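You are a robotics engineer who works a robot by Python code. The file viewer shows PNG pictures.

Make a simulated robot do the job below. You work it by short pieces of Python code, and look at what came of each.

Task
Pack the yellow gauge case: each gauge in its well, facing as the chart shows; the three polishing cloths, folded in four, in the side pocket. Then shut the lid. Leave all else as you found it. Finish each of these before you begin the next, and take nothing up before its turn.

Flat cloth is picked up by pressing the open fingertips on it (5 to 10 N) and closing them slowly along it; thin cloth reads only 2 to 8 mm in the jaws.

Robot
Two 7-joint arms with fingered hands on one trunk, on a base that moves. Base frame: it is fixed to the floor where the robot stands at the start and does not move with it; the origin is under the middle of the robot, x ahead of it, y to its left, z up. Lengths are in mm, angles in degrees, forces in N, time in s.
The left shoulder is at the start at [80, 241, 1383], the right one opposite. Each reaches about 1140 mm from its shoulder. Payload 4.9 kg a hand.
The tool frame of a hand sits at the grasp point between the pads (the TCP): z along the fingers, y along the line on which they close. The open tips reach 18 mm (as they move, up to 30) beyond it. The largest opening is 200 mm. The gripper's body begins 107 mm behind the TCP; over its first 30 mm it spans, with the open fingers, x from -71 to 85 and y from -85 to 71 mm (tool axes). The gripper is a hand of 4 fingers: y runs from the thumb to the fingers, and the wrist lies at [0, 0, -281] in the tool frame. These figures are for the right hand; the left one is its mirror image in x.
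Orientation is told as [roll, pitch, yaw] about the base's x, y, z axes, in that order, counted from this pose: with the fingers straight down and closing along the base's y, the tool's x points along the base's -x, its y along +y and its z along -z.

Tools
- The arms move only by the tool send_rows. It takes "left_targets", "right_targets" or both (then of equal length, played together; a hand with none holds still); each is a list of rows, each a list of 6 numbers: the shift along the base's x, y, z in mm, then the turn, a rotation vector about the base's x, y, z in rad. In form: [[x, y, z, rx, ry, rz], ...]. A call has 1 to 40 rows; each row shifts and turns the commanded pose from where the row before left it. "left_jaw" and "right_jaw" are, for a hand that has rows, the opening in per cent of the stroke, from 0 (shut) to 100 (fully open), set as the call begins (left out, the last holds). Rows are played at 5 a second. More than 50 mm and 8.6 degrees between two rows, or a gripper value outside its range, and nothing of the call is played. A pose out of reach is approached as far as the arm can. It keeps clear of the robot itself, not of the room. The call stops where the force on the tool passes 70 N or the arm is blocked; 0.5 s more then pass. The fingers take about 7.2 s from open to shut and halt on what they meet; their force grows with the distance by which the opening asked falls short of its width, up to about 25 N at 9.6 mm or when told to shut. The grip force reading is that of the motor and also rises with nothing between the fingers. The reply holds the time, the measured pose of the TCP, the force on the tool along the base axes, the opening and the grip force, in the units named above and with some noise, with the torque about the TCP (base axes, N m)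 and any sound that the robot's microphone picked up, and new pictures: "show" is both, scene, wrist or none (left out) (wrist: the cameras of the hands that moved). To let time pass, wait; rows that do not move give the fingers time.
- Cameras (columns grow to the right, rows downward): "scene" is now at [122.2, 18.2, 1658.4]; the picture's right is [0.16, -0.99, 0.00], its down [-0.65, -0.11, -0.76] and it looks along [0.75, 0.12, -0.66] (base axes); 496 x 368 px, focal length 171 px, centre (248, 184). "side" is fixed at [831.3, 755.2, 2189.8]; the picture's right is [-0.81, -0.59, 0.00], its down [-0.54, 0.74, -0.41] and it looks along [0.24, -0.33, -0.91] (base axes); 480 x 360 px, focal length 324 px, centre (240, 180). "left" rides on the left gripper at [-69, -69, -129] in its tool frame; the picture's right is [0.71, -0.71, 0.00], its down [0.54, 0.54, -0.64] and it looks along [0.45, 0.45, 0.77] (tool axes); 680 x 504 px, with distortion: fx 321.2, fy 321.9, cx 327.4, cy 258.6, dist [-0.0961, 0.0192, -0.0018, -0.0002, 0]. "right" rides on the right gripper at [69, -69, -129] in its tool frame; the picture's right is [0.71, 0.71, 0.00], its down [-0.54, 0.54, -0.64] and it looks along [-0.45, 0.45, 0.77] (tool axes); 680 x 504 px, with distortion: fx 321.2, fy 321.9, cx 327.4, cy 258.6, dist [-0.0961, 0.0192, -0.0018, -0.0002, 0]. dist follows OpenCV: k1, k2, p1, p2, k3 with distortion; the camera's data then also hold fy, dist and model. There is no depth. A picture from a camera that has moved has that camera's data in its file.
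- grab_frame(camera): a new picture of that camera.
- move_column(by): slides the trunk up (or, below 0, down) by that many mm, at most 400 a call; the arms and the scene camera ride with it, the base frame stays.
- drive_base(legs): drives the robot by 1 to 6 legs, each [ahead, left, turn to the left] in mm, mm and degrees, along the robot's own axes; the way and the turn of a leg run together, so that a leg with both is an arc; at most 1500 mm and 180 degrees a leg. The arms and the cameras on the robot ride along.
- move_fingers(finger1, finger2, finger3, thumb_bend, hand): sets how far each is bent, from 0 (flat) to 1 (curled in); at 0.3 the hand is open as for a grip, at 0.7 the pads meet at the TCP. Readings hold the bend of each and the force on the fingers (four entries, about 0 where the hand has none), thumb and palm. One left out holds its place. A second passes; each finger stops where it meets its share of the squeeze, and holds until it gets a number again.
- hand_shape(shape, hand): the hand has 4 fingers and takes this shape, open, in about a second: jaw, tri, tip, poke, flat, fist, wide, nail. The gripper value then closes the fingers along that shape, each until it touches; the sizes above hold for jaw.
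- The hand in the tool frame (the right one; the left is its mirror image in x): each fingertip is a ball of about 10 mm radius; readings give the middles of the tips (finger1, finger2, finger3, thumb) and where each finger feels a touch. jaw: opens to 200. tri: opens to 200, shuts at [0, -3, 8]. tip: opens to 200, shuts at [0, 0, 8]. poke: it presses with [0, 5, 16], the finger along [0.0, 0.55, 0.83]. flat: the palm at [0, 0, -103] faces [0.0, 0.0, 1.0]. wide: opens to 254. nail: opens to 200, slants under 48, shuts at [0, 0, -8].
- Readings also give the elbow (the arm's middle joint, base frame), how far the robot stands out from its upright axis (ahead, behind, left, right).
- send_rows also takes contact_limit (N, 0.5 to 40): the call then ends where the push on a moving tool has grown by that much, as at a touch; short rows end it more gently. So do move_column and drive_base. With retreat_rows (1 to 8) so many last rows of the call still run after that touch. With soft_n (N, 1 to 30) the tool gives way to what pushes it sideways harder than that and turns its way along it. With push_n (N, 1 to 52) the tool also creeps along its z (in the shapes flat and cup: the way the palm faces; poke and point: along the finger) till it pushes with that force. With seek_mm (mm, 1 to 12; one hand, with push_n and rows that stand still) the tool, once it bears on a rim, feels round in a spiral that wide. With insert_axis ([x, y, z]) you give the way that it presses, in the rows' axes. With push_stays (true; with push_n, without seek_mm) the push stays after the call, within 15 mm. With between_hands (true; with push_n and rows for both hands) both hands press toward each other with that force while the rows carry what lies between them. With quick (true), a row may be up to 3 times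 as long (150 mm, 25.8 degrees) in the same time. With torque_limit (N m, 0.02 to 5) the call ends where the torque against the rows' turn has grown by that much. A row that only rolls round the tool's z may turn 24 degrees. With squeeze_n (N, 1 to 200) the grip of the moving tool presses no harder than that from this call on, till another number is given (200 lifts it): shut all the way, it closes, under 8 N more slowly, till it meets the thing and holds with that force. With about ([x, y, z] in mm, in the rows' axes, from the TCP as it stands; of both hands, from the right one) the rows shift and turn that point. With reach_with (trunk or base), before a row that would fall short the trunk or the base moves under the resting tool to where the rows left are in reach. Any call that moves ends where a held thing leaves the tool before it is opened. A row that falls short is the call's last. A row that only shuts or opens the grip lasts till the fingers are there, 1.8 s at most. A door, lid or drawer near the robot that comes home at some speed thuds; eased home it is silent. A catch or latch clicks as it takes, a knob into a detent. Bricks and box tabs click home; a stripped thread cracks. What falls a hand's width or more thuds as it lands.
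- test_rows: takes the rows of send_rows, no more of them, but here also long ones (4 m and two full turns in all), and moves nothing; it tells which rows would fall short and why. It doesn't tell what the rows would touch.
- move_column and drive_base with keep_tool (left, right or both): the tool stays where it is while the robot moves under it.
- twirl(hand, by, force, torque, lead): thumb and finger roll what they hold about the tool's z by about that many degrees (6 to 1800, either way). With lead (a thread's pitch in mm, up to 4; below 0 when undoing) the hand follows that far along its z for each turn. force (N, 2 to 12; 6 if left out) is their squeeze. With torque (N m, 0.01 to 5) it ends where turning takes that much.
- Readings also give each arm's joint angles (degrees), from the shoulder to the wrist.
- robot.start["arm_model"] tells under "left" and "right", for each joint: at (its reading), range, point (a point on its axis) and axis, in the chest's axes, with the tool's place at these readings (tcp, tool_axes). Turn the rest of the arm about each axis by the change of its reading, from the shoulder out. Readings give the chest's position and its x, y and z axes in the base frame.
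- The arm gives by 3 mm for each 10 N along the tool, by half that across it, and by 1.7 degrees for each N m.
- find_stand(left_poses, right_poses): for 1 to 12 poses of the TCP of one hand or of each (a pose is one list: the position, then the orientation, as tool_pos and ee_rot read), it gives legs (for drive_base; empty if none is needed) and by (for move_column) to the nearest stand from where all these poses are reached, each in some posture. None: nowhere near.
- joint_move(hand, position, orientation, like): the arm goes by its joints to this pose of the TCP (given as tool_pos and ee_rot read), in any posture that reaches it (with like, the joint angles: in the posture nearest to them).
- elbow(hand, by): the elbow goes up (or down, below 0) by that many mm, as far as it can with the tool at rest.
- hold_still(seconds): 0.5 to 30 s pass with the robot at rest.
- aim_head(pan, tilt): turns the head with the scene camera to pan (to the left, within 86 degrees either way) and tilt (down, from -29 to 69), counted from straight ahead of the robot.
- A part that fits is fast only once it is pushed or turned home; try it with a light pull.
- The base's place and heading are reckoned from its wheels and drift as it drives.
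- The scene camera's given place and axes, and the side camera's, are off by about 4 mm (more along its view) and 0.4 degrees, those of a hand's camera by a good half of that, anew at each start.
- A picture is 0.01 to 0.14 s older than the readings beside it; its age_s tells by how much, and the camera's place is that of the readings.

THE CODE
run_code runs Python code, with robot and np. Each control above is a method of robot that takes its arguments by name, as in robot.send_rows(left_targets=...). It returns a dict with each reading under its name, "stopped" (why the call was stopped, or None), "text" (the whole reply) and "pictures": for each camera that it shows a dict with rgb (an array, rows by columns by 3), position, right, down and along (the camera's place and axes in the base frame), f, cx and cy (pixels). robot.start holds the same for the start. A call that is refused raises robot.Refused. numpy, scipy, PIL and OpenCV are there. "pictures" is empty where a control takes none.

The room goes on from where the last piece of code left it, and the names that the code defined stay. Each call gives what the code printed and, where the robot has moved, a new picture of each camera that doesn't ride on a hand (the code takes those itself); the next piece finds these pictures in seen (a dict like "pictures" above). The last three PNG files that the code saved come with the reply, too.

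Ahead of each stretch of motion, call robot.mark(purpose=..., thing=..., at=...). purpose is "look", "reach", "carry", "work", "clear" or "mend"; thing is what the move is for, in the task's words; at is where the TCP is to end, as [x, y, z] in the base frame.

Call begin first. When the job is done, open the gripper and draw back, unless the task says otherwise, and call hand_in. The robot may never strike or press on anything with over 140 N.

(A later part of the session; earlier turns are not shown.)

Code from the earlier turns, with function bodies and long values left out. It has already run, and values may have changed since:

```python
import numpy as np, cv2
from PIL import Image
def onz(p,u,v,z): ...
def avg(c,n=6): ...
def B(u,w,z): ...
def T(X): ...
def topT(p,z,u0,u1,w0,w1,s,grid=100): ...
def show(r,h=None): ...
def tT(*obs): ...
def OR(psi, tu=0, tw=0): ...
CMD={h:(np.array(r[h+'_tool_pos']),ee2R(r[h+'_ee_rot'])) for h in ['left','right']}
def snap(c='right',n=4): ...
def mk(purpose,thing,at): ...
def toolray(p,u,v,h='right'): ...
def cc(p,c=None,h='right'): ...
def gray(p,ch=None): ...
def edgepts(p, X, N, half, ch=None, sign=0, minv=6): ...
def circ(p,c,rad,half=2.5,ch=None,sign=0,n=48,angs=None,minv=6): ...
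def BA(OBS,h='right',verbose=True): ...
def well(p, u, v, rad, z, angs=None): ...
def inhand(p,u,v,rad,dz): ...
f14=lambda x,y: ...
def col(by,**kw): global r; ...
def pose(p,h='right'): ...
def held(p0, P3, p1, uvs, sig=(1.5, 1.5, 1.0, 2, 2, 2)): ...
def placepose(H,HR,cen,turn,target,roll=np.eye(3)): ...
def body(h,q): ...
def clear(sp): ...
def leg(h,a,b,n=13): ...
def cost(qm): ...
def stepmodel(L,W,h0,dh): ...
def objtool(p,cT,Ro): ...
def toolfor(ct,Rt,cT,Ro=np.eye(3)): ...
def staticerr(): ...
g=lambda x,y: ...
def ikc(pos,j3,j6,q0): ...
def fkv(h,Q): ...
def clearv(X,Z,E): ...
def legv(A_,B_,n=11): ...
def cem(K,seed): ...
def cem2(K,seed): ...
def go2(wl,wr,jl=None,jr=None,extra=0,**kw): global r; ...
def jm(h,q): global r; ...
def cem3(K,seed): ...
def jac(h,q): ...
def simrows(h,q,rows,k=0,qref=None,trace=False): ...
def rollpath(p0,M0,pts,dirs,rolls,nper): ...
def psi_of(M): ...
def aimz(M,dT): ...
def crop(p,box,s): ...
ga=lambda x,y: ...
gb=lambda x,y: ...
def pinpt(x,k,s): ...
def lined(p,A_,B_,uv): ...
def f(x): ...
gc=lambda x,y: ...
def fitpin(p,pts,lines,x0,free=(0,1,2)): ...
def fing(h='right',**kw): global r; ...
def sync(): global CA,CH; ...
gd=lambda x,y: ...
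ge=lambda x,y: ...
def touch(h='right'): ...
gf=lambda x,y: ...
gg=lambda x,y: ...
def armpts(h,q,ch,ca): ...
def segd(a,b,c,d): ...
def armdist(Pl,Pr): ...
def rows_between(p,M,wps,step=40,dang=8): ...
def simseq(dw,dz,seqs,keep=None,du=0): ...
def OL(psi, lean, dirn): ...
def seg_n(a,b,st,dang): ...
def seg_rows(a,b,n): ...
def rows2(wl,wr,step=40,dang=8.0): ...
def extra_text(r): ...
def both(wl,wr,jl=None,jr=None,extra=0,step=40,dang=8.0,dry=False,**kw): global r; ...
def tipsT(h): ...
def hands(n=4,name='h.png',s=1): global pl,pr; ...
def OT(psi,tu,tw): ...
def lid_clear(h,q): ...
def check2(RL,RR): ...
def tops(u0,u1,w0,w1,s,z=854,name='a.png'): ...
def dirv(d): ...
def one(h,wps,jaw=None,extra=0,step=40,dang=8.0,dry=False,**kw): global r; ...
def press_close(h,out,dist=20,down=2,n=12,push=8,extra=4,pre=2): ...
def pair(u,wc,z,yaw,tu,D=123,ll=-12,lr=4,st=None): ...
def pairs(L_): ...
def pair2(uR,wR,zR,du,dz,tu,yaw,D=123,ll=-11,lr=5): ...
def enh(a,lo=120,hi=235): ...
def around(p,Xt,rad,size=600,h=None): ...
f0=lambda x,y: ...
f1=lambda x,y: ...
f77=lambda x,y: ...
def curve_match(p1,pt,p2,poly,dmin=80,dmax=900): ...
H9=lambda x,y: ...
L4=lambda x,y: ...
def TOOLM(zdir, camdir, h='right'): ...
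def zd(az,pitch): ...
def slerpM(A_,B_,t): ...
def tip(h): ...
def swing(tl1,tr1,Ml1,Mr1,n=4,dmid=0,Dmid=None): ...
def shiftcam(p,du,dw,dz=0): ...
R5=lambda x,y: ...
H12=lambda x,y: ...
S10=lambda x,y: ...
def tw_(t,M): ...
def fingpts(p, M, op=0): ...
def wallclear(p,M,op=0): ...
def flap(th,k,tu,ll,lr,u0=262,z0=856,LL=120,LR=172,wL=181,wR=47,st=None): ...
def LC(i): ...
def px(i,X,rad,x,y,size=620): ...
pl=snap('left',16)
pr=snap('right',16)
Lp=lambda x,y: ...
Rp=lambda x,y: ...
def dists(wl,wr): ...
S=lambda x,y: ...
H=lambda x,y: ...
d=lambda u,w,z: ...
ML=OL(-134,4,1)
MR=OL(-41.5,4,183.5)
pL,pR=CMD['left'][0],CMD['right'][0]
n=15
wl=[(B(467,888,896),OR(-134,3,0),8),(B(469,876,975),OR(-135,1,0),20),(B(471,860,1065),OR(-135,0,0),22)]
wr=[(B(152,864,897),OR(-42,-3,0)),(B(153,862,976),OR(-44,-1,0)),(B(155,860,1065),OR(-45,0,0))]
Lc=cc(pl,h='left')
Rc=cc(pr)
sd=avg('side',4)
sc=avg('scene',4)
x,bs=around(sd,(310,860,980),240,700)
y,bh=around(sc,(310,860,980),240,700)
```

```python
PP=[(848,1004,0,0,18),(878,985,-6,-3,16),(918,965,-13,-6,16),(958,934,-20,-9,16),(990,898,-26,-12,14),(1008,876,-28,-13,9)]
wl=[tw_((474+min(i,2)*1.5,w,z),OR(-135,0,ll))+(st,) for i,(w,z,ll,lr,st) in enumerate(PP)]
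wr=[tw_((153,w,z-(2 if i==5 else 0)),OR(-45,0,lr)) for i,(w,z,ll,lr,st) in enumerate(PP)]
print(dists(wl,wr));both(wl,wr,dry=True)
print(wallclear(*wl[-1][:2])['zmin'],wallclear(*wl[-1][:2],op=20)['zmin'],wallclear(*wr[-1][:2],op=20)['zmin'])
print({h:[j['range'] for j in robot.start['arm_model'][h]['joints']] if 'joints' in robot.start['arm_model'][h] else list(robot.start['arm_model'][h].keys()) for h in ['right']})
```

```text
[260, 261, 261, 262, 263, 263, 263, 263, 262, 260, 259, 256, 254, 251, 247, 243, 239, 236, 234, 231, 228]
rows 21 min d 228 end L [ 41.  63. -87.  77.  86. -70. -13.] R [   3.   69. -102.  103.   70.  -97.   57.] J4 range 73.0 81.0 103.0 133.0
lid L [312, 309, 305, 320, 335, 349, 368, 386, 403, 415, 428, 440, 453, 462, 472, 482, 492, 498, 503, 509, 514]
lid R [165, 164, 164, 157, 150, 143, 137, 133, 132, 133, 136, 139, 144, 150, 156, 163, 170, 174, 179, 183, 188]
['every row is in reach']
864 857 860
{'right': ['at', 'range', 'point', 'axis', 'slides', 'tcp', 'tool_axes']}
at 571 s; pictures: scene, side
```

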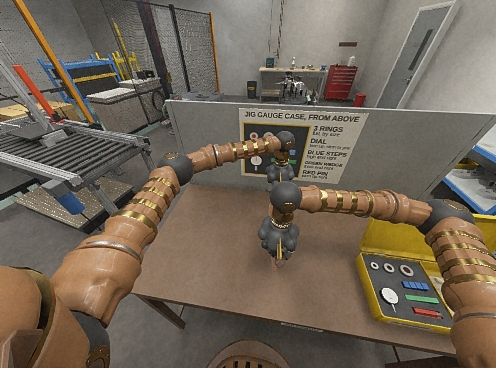

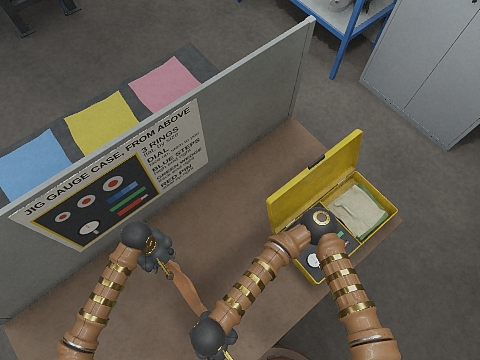

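```python
print(robot.start['arm_model']['right']['range'])
PP=[(848,1004,0,0,18),(878,985,-6,-4,16),(918,965,-13,-9,16),(958,934,-20,-14,16),(990,898,-26,-18,14),(1008,877,-28,-20,9)]
wl=[tw_((474+min(i,2)*1.5,w,z),OR(-135,0,ll))+(st,) for i,(w,z,ll,lr,st) in enumerate(PP)]
wr=[tw_((153,w,z-(1 if i==5 else 0)),OR(-45,0,lr)) for i,(w,z,ll,lr,st) in enumerate(PP)]
both(wl,wr,dry=True)
mk('work','orange polishing cloth',wr[-1][0])
both(wl,wr)
hands(3,'h.png')
sc=avg('scene',4);sd=avg('side',4)
Image.fromarray(np.hstack([topT(shiftcam(sd,-7,-24),855,80,560,760,1140,1.6,50),topT(shiftcam(sc,7,0),855,80,560,760,1140,1.6,50)])).save('a.png')
```

```text
[[-107.0, 107.0], [-66.0, 124.0], [-147.0, 147.0], [2.0, 147.0], [-164.0, 164.0], [-115.0, 115.0], [-172.0, 172.0]]
rows 21 min d 200 end L [ 41.  63. -87.  77.  86. -70. -13.] R [  -2.   71. -102.   98.   74. -101.   58.] J4 range 73.0 81.0 98.0 133.0
lid L [312, 309, 305, 320, 335, 349, 368, 386, 403, 415, 428, 440, 453, 462, 472, 482, 492, 498, 503, 509, 514]
lid R [165, 164, 164, 156, 149, 142, 136, 134, 136, 139, 144, 151, 159, 167, 175, 184, 194, 199, 205, 211, 217]
['every row is in reach']
t 576.0 stopped None
left T [ 476.1 1012.3  881. ] rot [20.5, -19.3, -152.9] F [1.2, 0.1, -0.4] open 2.2 grip 25.1 q [40.4, 62.5, -86.8, 76.7, 85.7, -70.5, -13.0]
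right T [ 153.6 1011.2  882.5] rot [-14.4, -13.7, -57.2] F [2.3, 0.5, 0.0] open 0.0 grip 25.3 q [-2.2, 73.5, -104.6, 98.4, 75.7, -97.8, 58.6]
   left ff [0.0, 0.0, 0.0, 0.1, 0.0, 0.0] tips [[-11.6, 2.4, 9.6], [0.4, 8.6, 7.2], [11.3, 0.6, 8.0], [0.3, -11.1, 8.4]]
   right ff [0.0, 0.0, 0.0, 0.1, 0.0, 0.0] tips [[5.9, -0.5, 11.0], [0.2, 12.5, 9.5], [-14.0, -1.1, 9.2], [-0.5, -12.3, 10.1]]
at 576 s; pictures: scene, side, h.png, a.png
```

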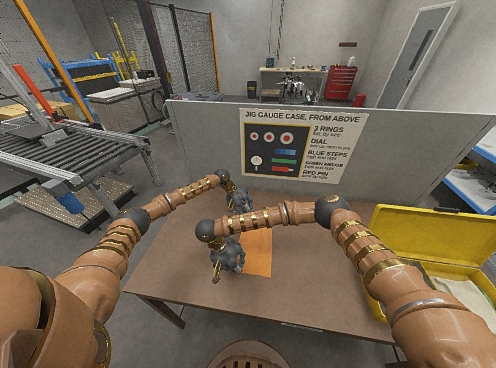

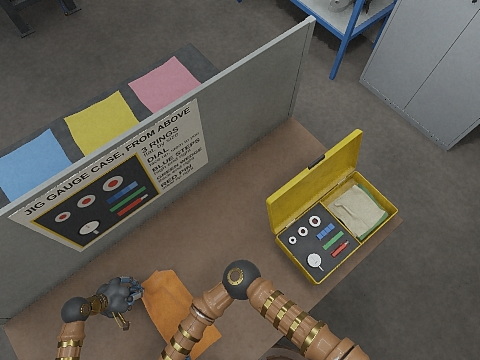

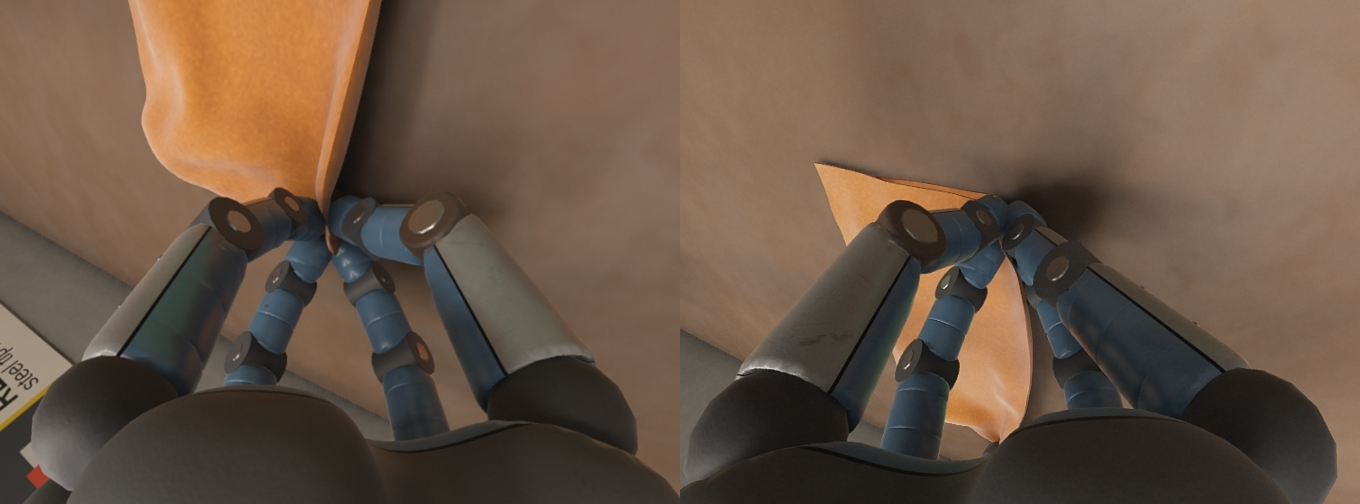

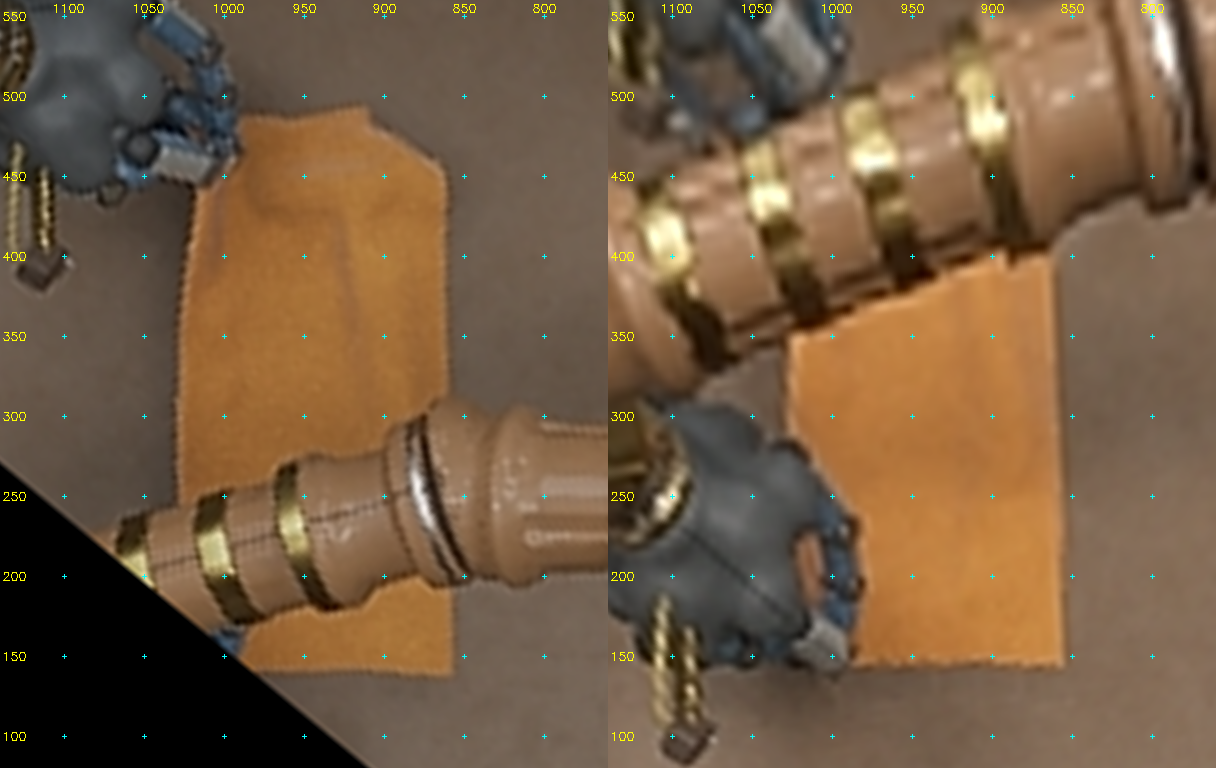

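```python
mk('clear','orange polishing cloth',B(170,1000,985))
wl=[tw_((480,1013,880),OR(-135,0,-27))+(1.5,),tw_((484,1032,893),OR(-135,0,-22))+(5,),tw_((490,1030,945),OR(-135,0,-10))+(18,),tw_((500,975,985),OR(-135,0,-2))+(22,)]
wr=[tw_((150,1013,879),OR(-45,0,-19)),tw_((146,1032,892),OR(-45,0,-15)),tw_((150,1020,945),OR(-45,0,-6)),tw_((185,930,985),OR(-45,0,0))]
print(dists(wl,wr))
both(wl,wr,jl=45,jr=45,extra=1)
hands(5,'h.png');Lc=cc(pl,h='left');Rc=cc(pr)
sc=avg('scene',6);sd=avg('side',8)
Image.fromarray(np.hstack([topT(Lc,856,100,540,800,1100,1.9,50),topT(Rc,856,100,540,800,1100,1.9,50),topT(shiftcam(sd,-7,-24),856,100,540,800,1100,1.9,50)])).save('a.png')
```

```text
[201, 202, 203, 203, 204, 205, 207, 208, 210, 211, 220, 227, 234, 240, 246, 252, 256, 260, 263]
t 580.6 stopped None
left T [499.3 975.3 990.3] rot [1.4, -1.5, -149.3] F [0.4, 0.5, -1.4] open 89.6 grip 0.0 q [25.3, 79.4, -89.8, 76.2, 80.7, -86.0, 6.6]
right T [185.  929.4 991.7] rot [0.0, -0.3, -58.9] F [0.4, 0.7, -0.4] open 90.2 grip 0.1 q [23.2, 77.6, -96.9, 121.6, 75.4, -91.0, 53.2]
   left ff [0.1, 0.1, 0.1, 0.0, 0.1, 0.0] tips [[-55.5, -0.6, 7.9], [0.0, 55.4, 8.0], [55.2, 0.5, 7.8], [0.0, -55.3, 8.2]]
   right ff [0.0, 0.1, 0.0, 0.0, 0.0, 0.1] tips [[53.6, -0.6, 8.0], [0.1, 55.1, 7.2], [-55.0, 0.7, 8.1], [-0.6, -54.7, 8.5]]
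at 581 s; pictures: scene, side, h.png, a.png
```

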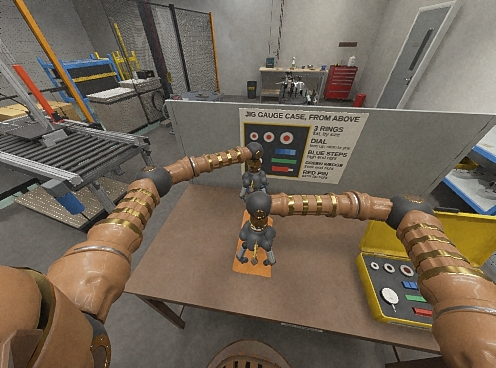

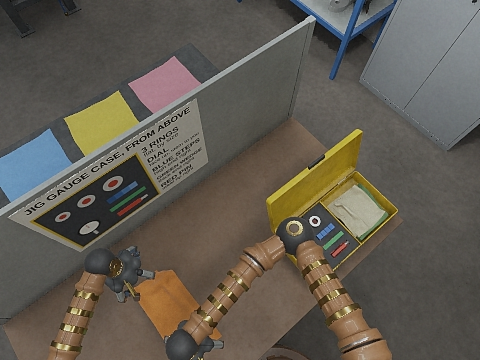

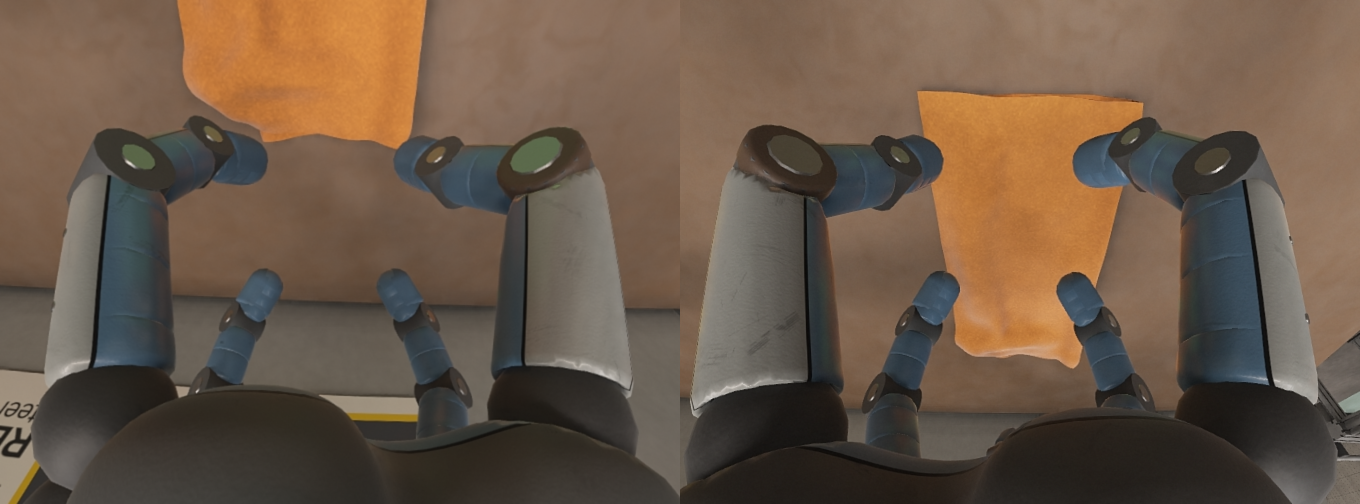

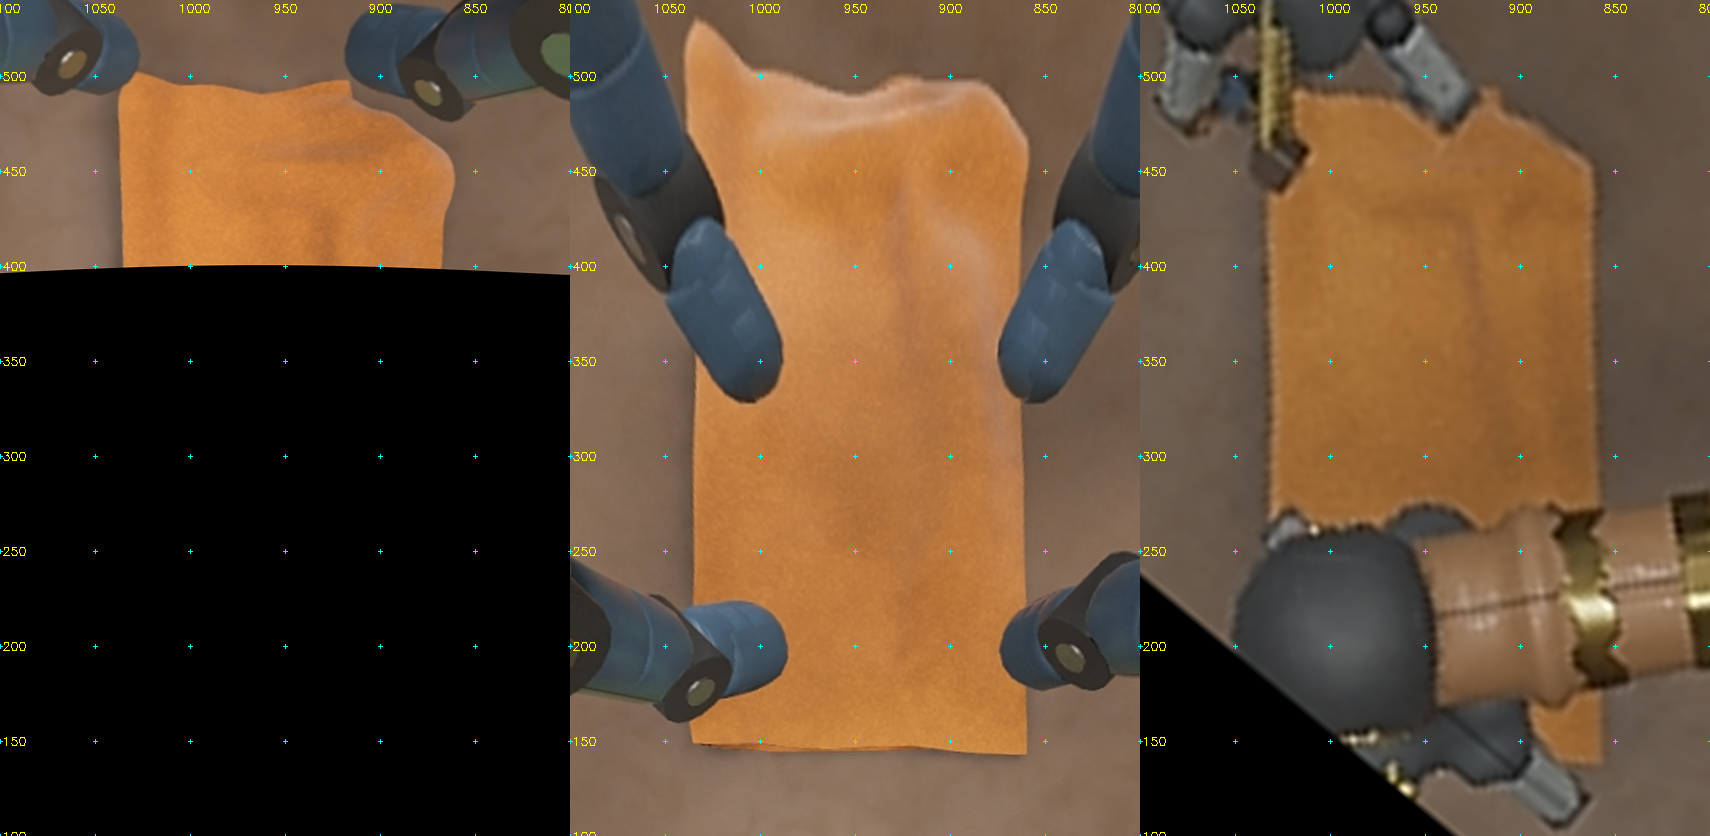

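```python
ML=OR(-135,4,0)
mk('mend','orange polishing cloth',B(480,1016,872))
one('left',[(B(507,1014,925),ML,22),(B(507,1016,874),ML,13)],jaw=38)
one('left',[CMD['left']],extra=1,push_n=7)
print(tipsT('left'))
p,M=CMD['left'];n=13
one('left',[(p+d(-26,-4,-3.5),M,np.linalg.norm([26,4,3.5])/n+0.01)],jaw=0,extra=4,push_n=7)
print(tipsT('left'))
hands(4,'h.png');Lc=cc(pl,h='left');Rc=cc(pr)
Image.fromarray(np.hstack([crop(pl,(200,100,460,330),3),crop(pr,(230,230,490,460),3)])).save('a.png')
```

```text
t 582.7 stopped None
left T [ 505.7 1015.   872.2] rot [3.1, 2.5, -149.3] F [0.5, -0.1, 6.1] open 76.5 grip 0.1 q [27.8, 72.5, -96.3, 73.6, 71.7, -76.3, 4.2]
   ff [0.0, 0.0, 0.0, 0.1, 0.1, 0.1] tips [[-47.3, 0.0, 7.1], [0.0, 48.0, 7.8], [47.2, -0.1, 7.8], [0.7, -47.7, 7.9]] []
t 583.4 stopped None
left T [ 506.  1015.2  872.5] rot [3.1, 2.3, -149.4] F [0.0, 0.7, 9.4] open 76.2 grip 0.0 q [27.8, 72.5, -96.1, 73.4, 71.9, -76.4, 4.0]
   ff [0.0, 0.0, 0.0, 0.0, 0.1, 0.1] tips [[-47.3, 0.6, 8.5], [0.0, 48.0, 7.8], [47.2, -0.1, 7.8], [0.7, -47.7, 7.9]] []
[[ 473.6  981.3  862.2]
 [ 540.4  981.2  867.3]
 [ 539.8 1048.6  866.6]
 [ 473.4 1049.4  862.1]]
t 587.3 stopped None
left T [ 480.1 1010.5  871.2] rot [3.2, 2.8, -149.3] F [1.5, 1.2, 6.1] open 5.0 grip 25.0 q [30.1, 71.8, -97.0, 79.5, 69.7, -77.3, 8.1]
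   ff [0.0, 0.0, 0.0, 0.0, 0.0, 0.0] tips [[-11.8, 2.2, 7.1], [-0.3, 9.1, 8.1], [7.9, -2.0, 10.2], [0.0, -13.5, 6.8]] []
[[ 473.8 1000.6  863.7]
 [ 486.9 1003.9  863.6]
 [ 485.  1017.5  861.3]
 [ 471.1 1020.   863.7]]
at 587 s; pictures: scene, side, h.png, a.png
```

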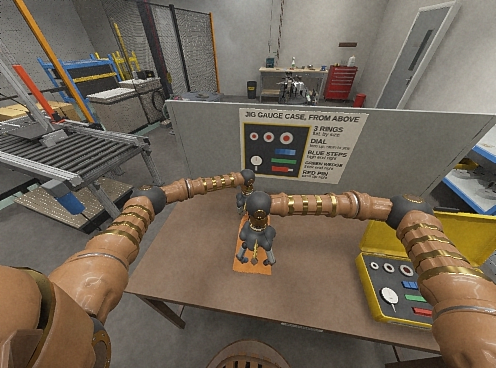

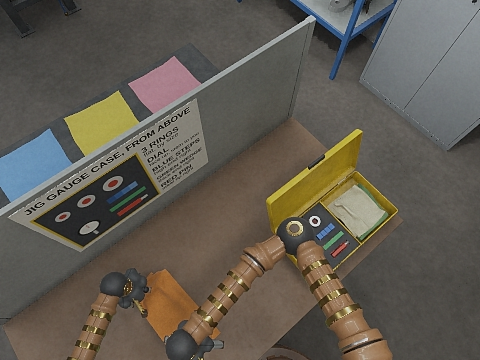

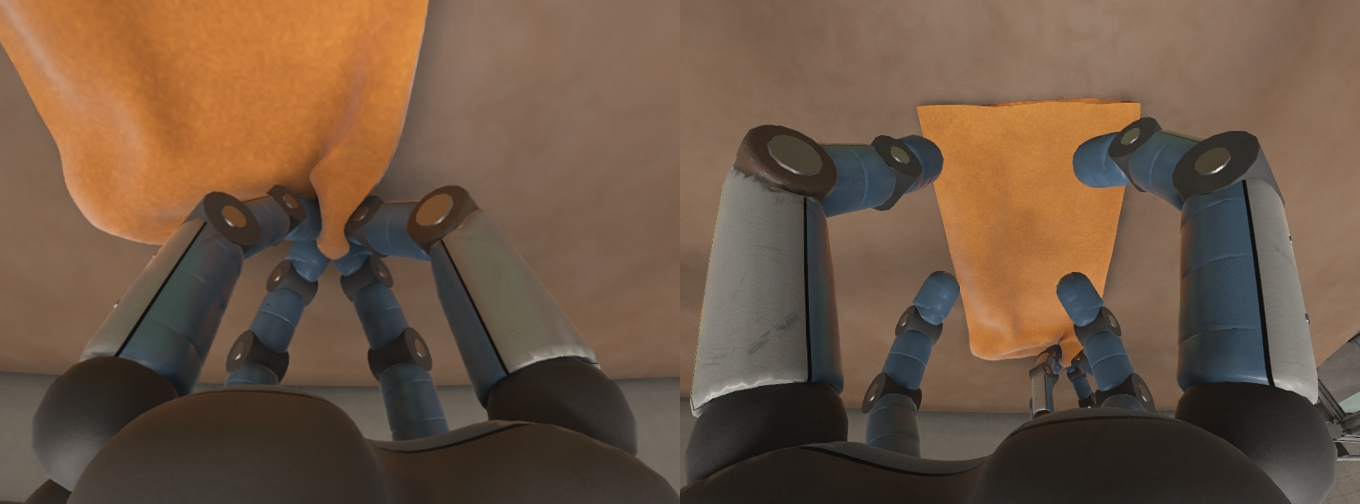

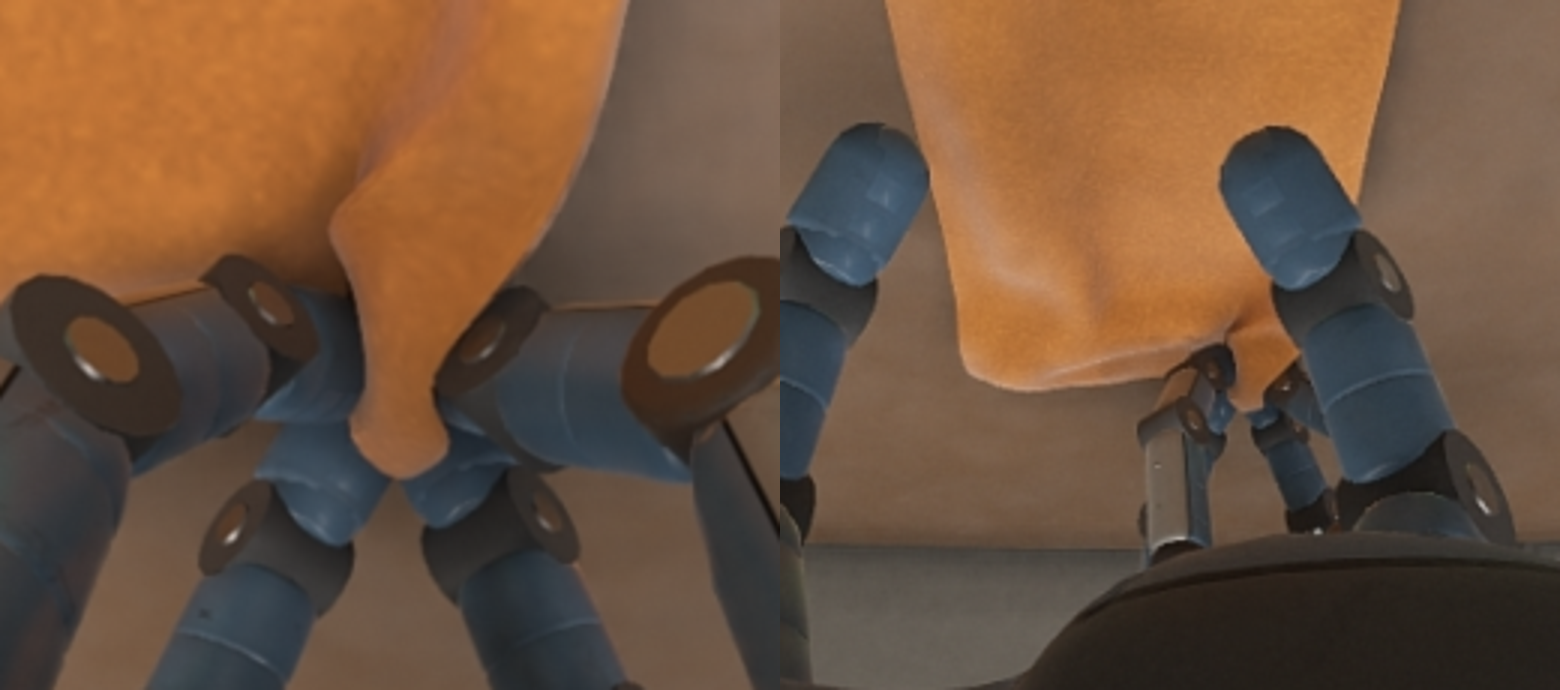

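```python
mk('mend','orange polishing cloth',B(432,925,1015))
wl=[(B(479,1006,895),OR(-135,3,0),8),(B(468,980,945),OR(-135,1,0),18),(B(450,945,990),OR(-135,0,0),18),(B(438,925,1018),OR(-135,0,0),15)]
wr=[(B(183,925,992),OR(-45,0,0)),(B(178,900,992),OR(-45,0,0)),(B(174,870,992),OR(-45,0,0)),(B(172,850,992),OR(-45,0,0))]
print(dists(wl,[CMD['right']]*4))
one('left',wl,extra=3)
hands(4,'h.png');Lc=cc(pl,h='left');Rc=cc(pr)
sd=avg('side',6)
x,bs=around(sd,(400,920,920),200,690)
Image.fromarray(np.hstack([x,crop(pr,(230,230,490,460),3)])).save('a.png')
```

```text
[257, 257, 258, 258, 255, 252, 249, 247, 241, 236, 231, 226, 221, 217, 214]
t 591.0 stopped None
left T [ 437.7  925.4 1017.4] rot [0.2, -0.1, -149.3] F [0.6, 0.5, -1.4] open 5.0 grip 25.3 q [24.5, 79.9, -88.7, 87.2, 79.6, -90.5, 18.0]
   ff [0.0, 0.1, 0.0, 0.1, 0.0, 0.0] tips [[-11.8, 2.5, 7.7], [-0.3, 9.1, 8.1], [7.9, -2.0, 10.2], [-0.5, -11.8, 8.3]] []
at 593 s; pictures: scene, side, h.png, a.png
```

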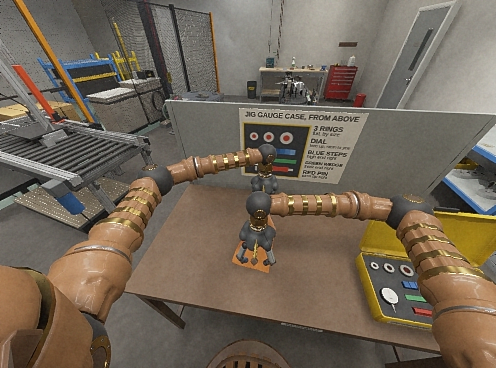

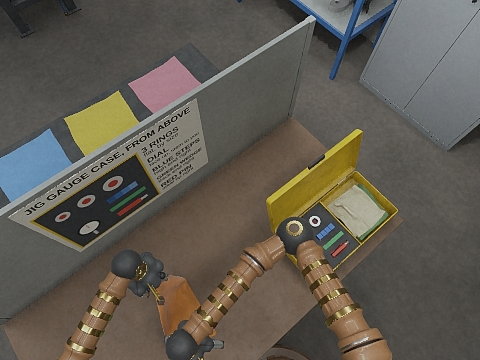

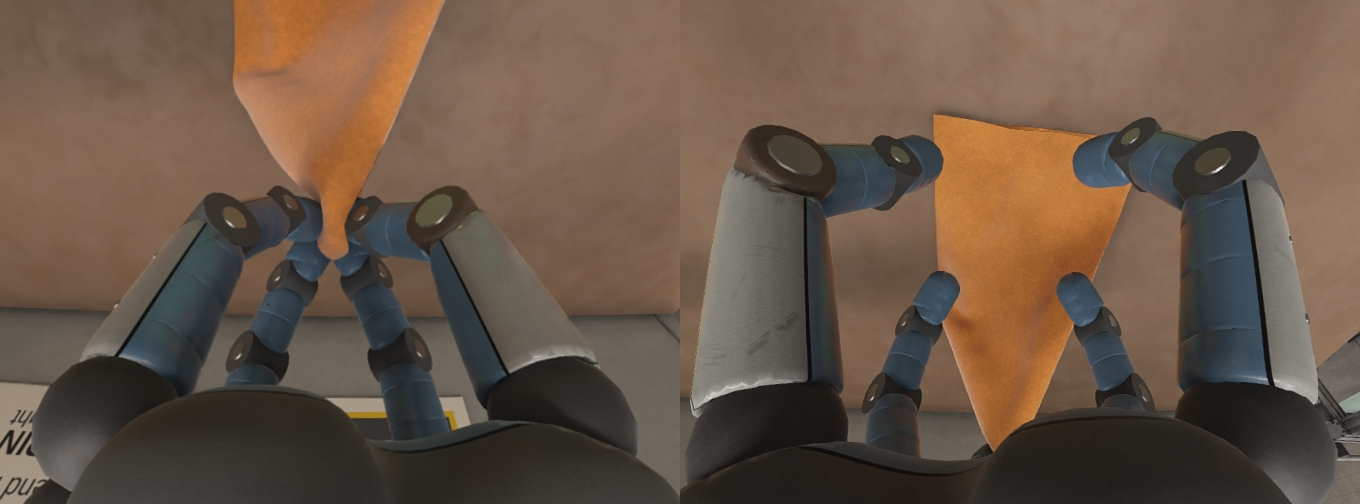

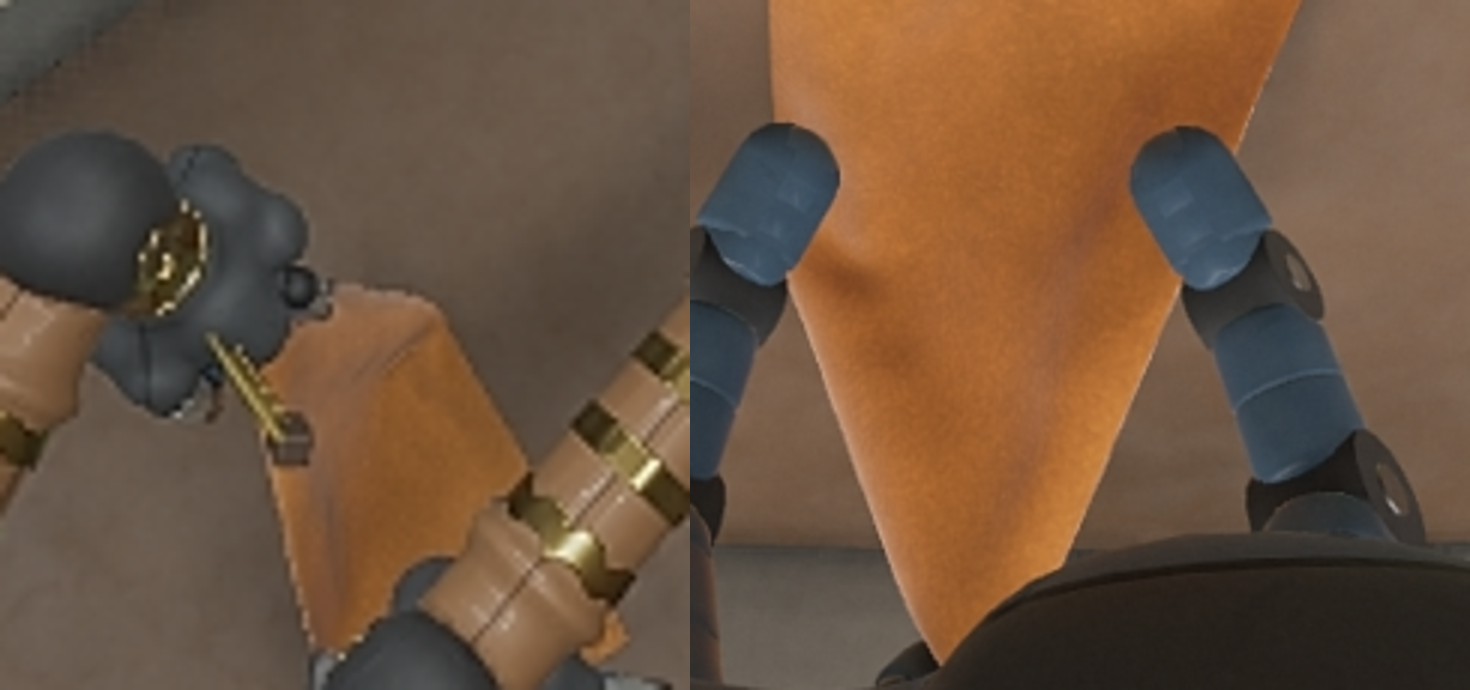

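```python
hands(6,'h.png');Lc=cc(pl,h='left');Rc=cc(pr);sd=avg('side',10)
S=lambda x,y:(shiftcam(sd,-7,-24),bs[0]+x/bs[2],bs[1]+y/bs[2])
print(tT((Lc,234,79),(Rc,263,321)),tT((Lc,234,79),S(437,306)))
poly=[(263,321),(275,352),(290,398),(303,430),(314,452)]
for q in [(244,110),(262,140),(280,170),(300,190)]:print(q,curve_match(Lc,q,Rc,poly))
for q in [(254,115),(255,200),(257,265)]:print(T(onz(Rc,*q,856)).round())
print(T(onz(Rc,414,133,856)).round(),T(onz(Rc,450,190,860)).round())
x,_=around(sd,(420,900,900),110,800)
Image.fromarray(np.hstack([x,np.array(Image.fromarray(pl['rgb'][20:270,190:440]).resize((800,800),Image.BICUBIC))])).save('a.png')
```

```text
(array([388.5, 853.4, 877.6]), [0.1, 0.1]) (array([395.6, 843.3, 840.6]), [0.5, 0.5])
(244, 110) (array([409., 860., 886.]), np.float64(0.1))
(262, 140) (array([415., 882., 937.]), np.float64(0.1))
(280, 170) (array([420., 898., 973.]), np.float64(0.1))
(300, 190) (array([ 418.,  911., 1001.]), np.float64(0.1))
[161. 870. 856.]
[238. 861. 856.]
[319. 852. 856.]
[ 174. 1000.  856.] [ 223. 1040.  860.]
at 593 s; pictures: h.png, a.png
```

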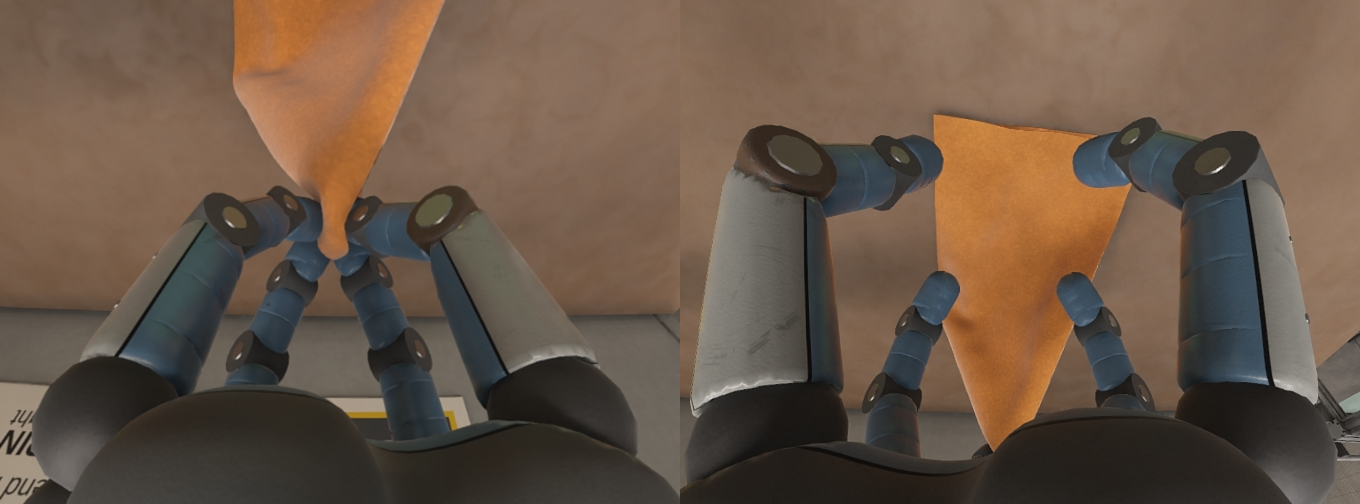

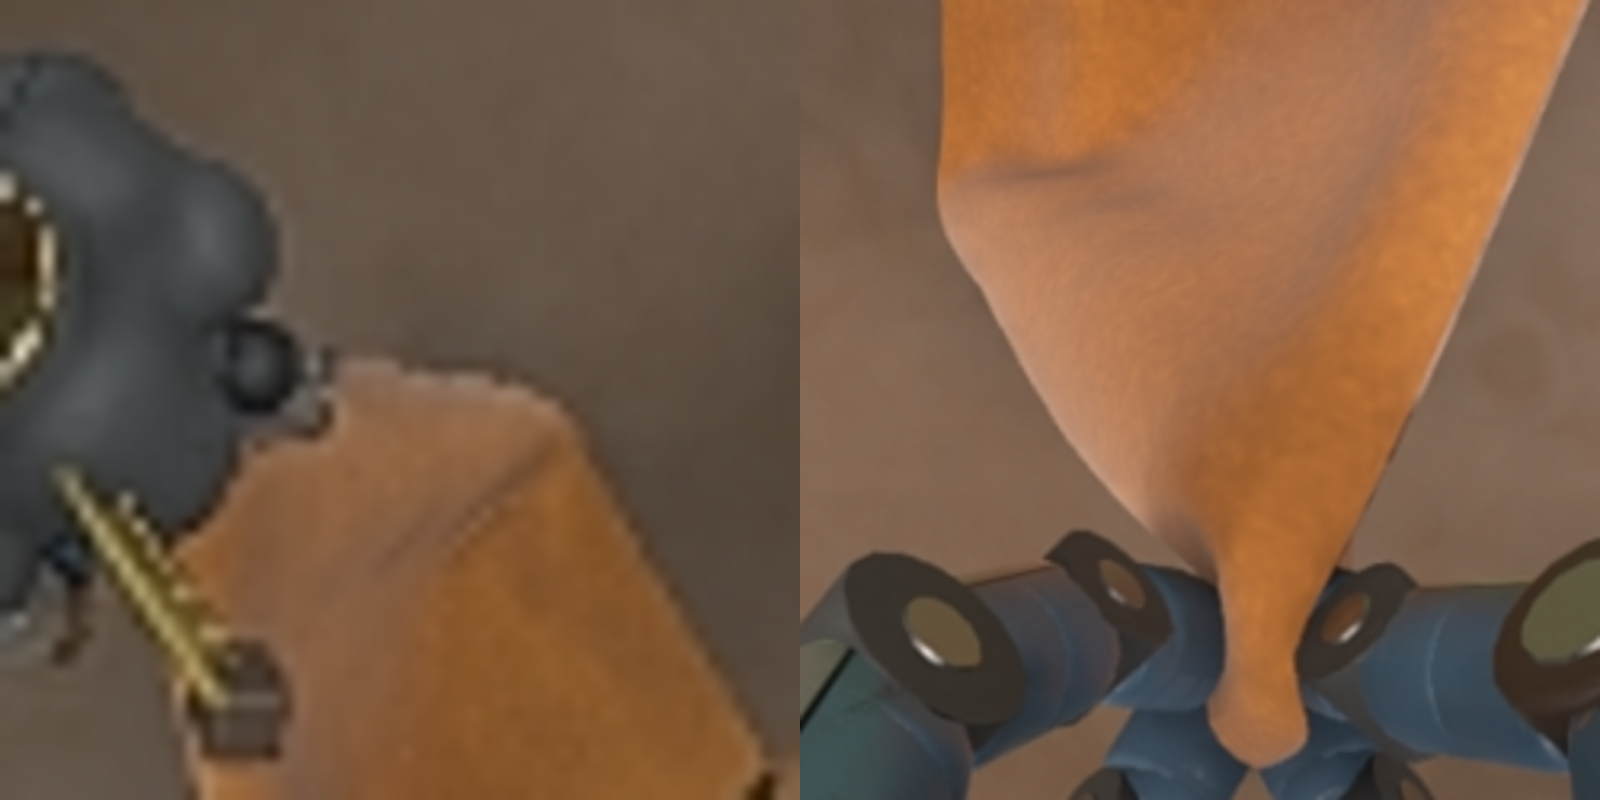

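```python
MR=OL(-52,4,173)
mk('mend','orange polishing cloth',B(165,1020,915))
wl=[(B(434,930,1012),OR(-135,0,-3),22),(B(428,936,1004),OR(-135,0,-5),22)]
wr=[(B(172,975,950),OR(-48,-2,0)),(B(163,1018,918),MR)]
print(dists(wl,wr))
both(wl,wr,jr=38,extra=1)
hands(5,'h.png');Lc=cc(pl,h='left');Rc=cc(pr);print(tipsT('right'))
Image.fromarray(topT(Rc,857,120,320,840,1100,3.2,25)).save('a.png')
```

```text
[210, 207, 205, 201, 198, 195]
t 594.5 stopped None
left T [ 428.2  936.7 1003.6] rot [3.5, -3.7, -149.4] F [0.2, -0.7, -0.2] open 5.0 grip 25.1 q [28.8, 77.5, -88.8, 90.5, 79.8, -86.8, 16.9]
right T [ 162.6 1017.   915.6] rot [-2.9, 2.4, -66.3] F [1.2, -1.2, 0.1] open 76.2 grip 0.1 q [11.9, 70.2, -99.1, 109.5, 71.8, -87.8, 60.8]
   left ff [0.0, 0.0, 0.1, 0.1, 0.1, 0.0] tips [[-11.8, 2.5, 7.7], [-0.3, 9.1, 8.1], [7.9, -2.0, 10.2], [-0.5, -11.8, 8.3]]
   right ff [0.0, 0.0, 0.0, 0.0, 0.0, 0.0] tips [[46.6, 0.4, 8.5], [0.6, 46.9, 8.3], [-48.5, 1.1, 7.9], [0.1, -47.7, 8.5]]
[[ 133.6 1053.9  909. ]
 [ 198.5 1046.5  905. ]
 [ 192.8  979.5  905.6]
 [ 124.5  987.6  909.5]]
at 595 s; pictures: scene, side, h.png, a.png
```

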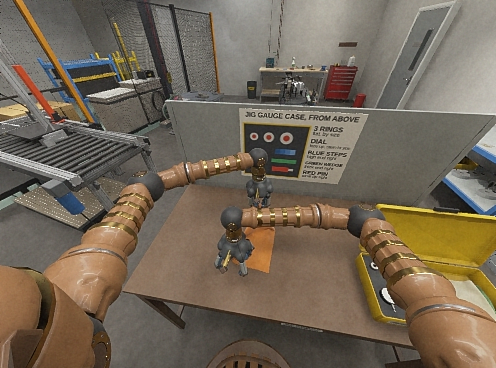

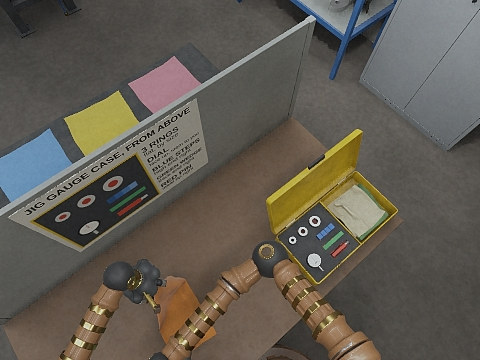

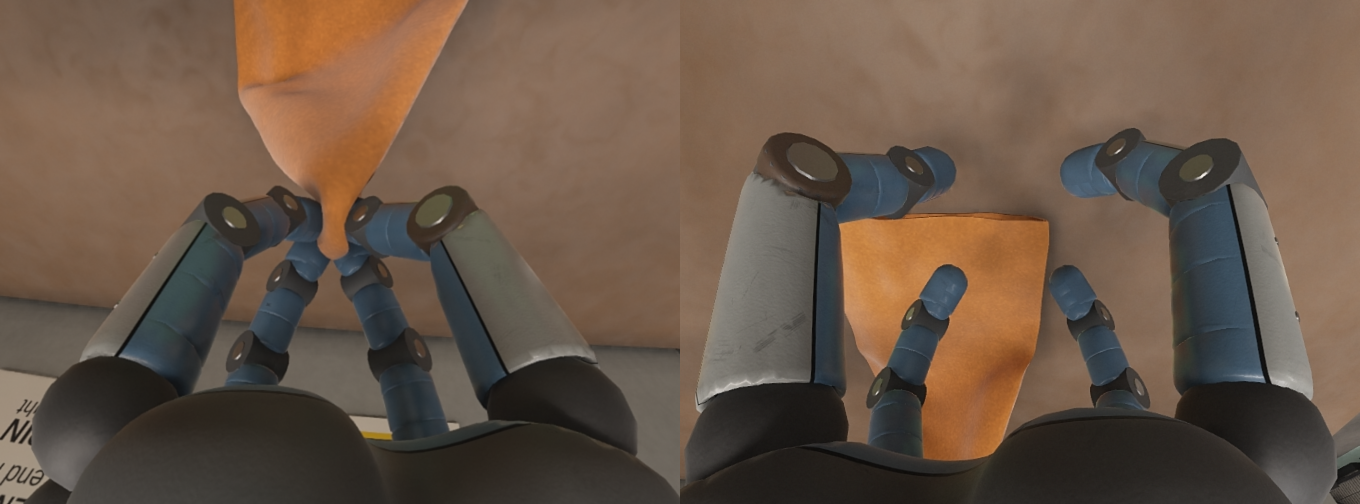

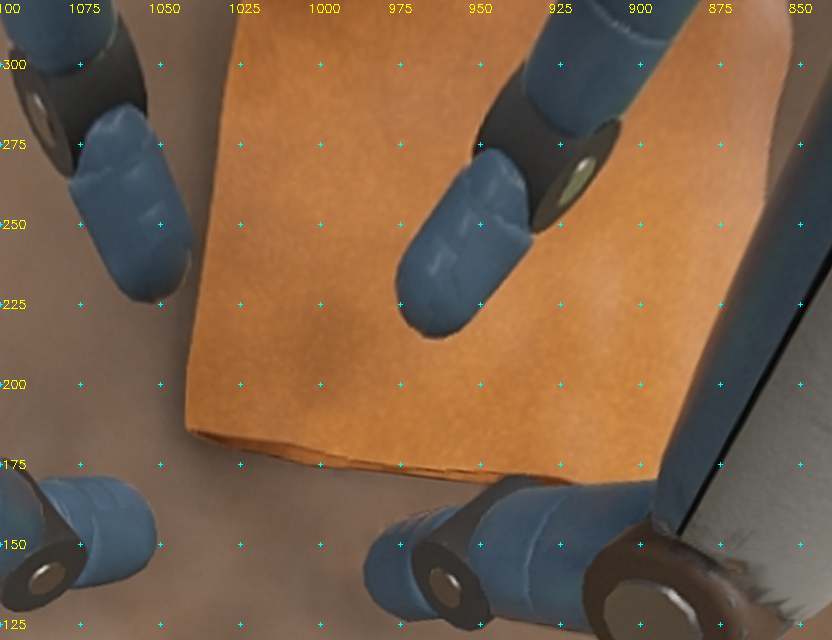

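```python
one('right',[(B(169,1025,875),MR,12)])
one('right',[CMD['right']],extra=1,push_n=7)
print(tipsT('right'))
p,M=CMD['right'];n=13
one('right',[(p+d(25,-7,-3.5),M,np.linalg.norm([25,7,3.5])/n+0.01)],jaw=0,extra=4,push_n=7)
print(tipsT('right'),tip('left'),tip('right'),np.linalg.norm(tip('left')-tip('right')))
hands(4,'h.png')
```

```text
t 595.8 stopped None
right T [ 169.2 1024.2  872.8] rot [-2.9, 2.4, -66.3] F [-0.6, 0.0, 0.8] open 76.2 grip 0.0 q [10.8, 68.1, -101.7, 105.2, 69.2, -84.7, 58.7]
   ff [0.0, 0.0, 0.1, 0.0, 0.0, 0.0] tips [[46.6, 0.4, 8.5], [0.6, 46.9, 8.3], [-46.9, 0.3, 8.4], [0.1, -47.7, 8.5]] []
t 596.7 stopped None
right T [ 169.1 1024.1  871.3] rot [-2.8, 2.1, -66.3] F [0.2, -0.2, 5.2] open 76.6 grip 0.1 q [10.7, 68.0, -101.8, 105.1, 68.9, -84.8, 58.9]
   ff [0.1, 0.9, 0.0, 0.0, 0.0, 0.0] tips [[46.6, 0.4, 8.5], [0.6, 46.9, 8.3], [-46.9, 0.3, 8.4], [0.1, -47.7, 8.5]] []
[[ 140.2 1061.   864.5]
 [ 205.1 1053.6  860.7]
 [ 197.8  987.4  861.2]
 [ 131.1  994.7  865.1]]
t 600.2 stopped None
right T [ 194.5 1017.8  870.8] rot [-2.7, 2.7, -66.1] F [2.0, -0.1, 5.1] open 0.0 grip 25.3 q [11.9, 68.1, -101.0, 102.8, 69.7, -84.1, 54.9]
   ff [0.1, 0.0, 0.1, 0.0, 0.0, 0.0] tips [[10.5, 2.3, 9.1], [3.4, 14.9, 7.8], [-10.9, -0.7, 7.1], [0.0, -7.2, 8.3]] []
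[[ 189.2 1027.6  862.1]
 [ 203.5 1029.8  862.5]
 [ 200.2 1008.9  863.2]
 [ 188.3 1013.4  862.9]] [428.         935.21559832 995.03424772] [ 193.72069221 1017.93604526  859.72658348] 282.90922643751435
at 601 s; pictures: scene, side, h.png
```

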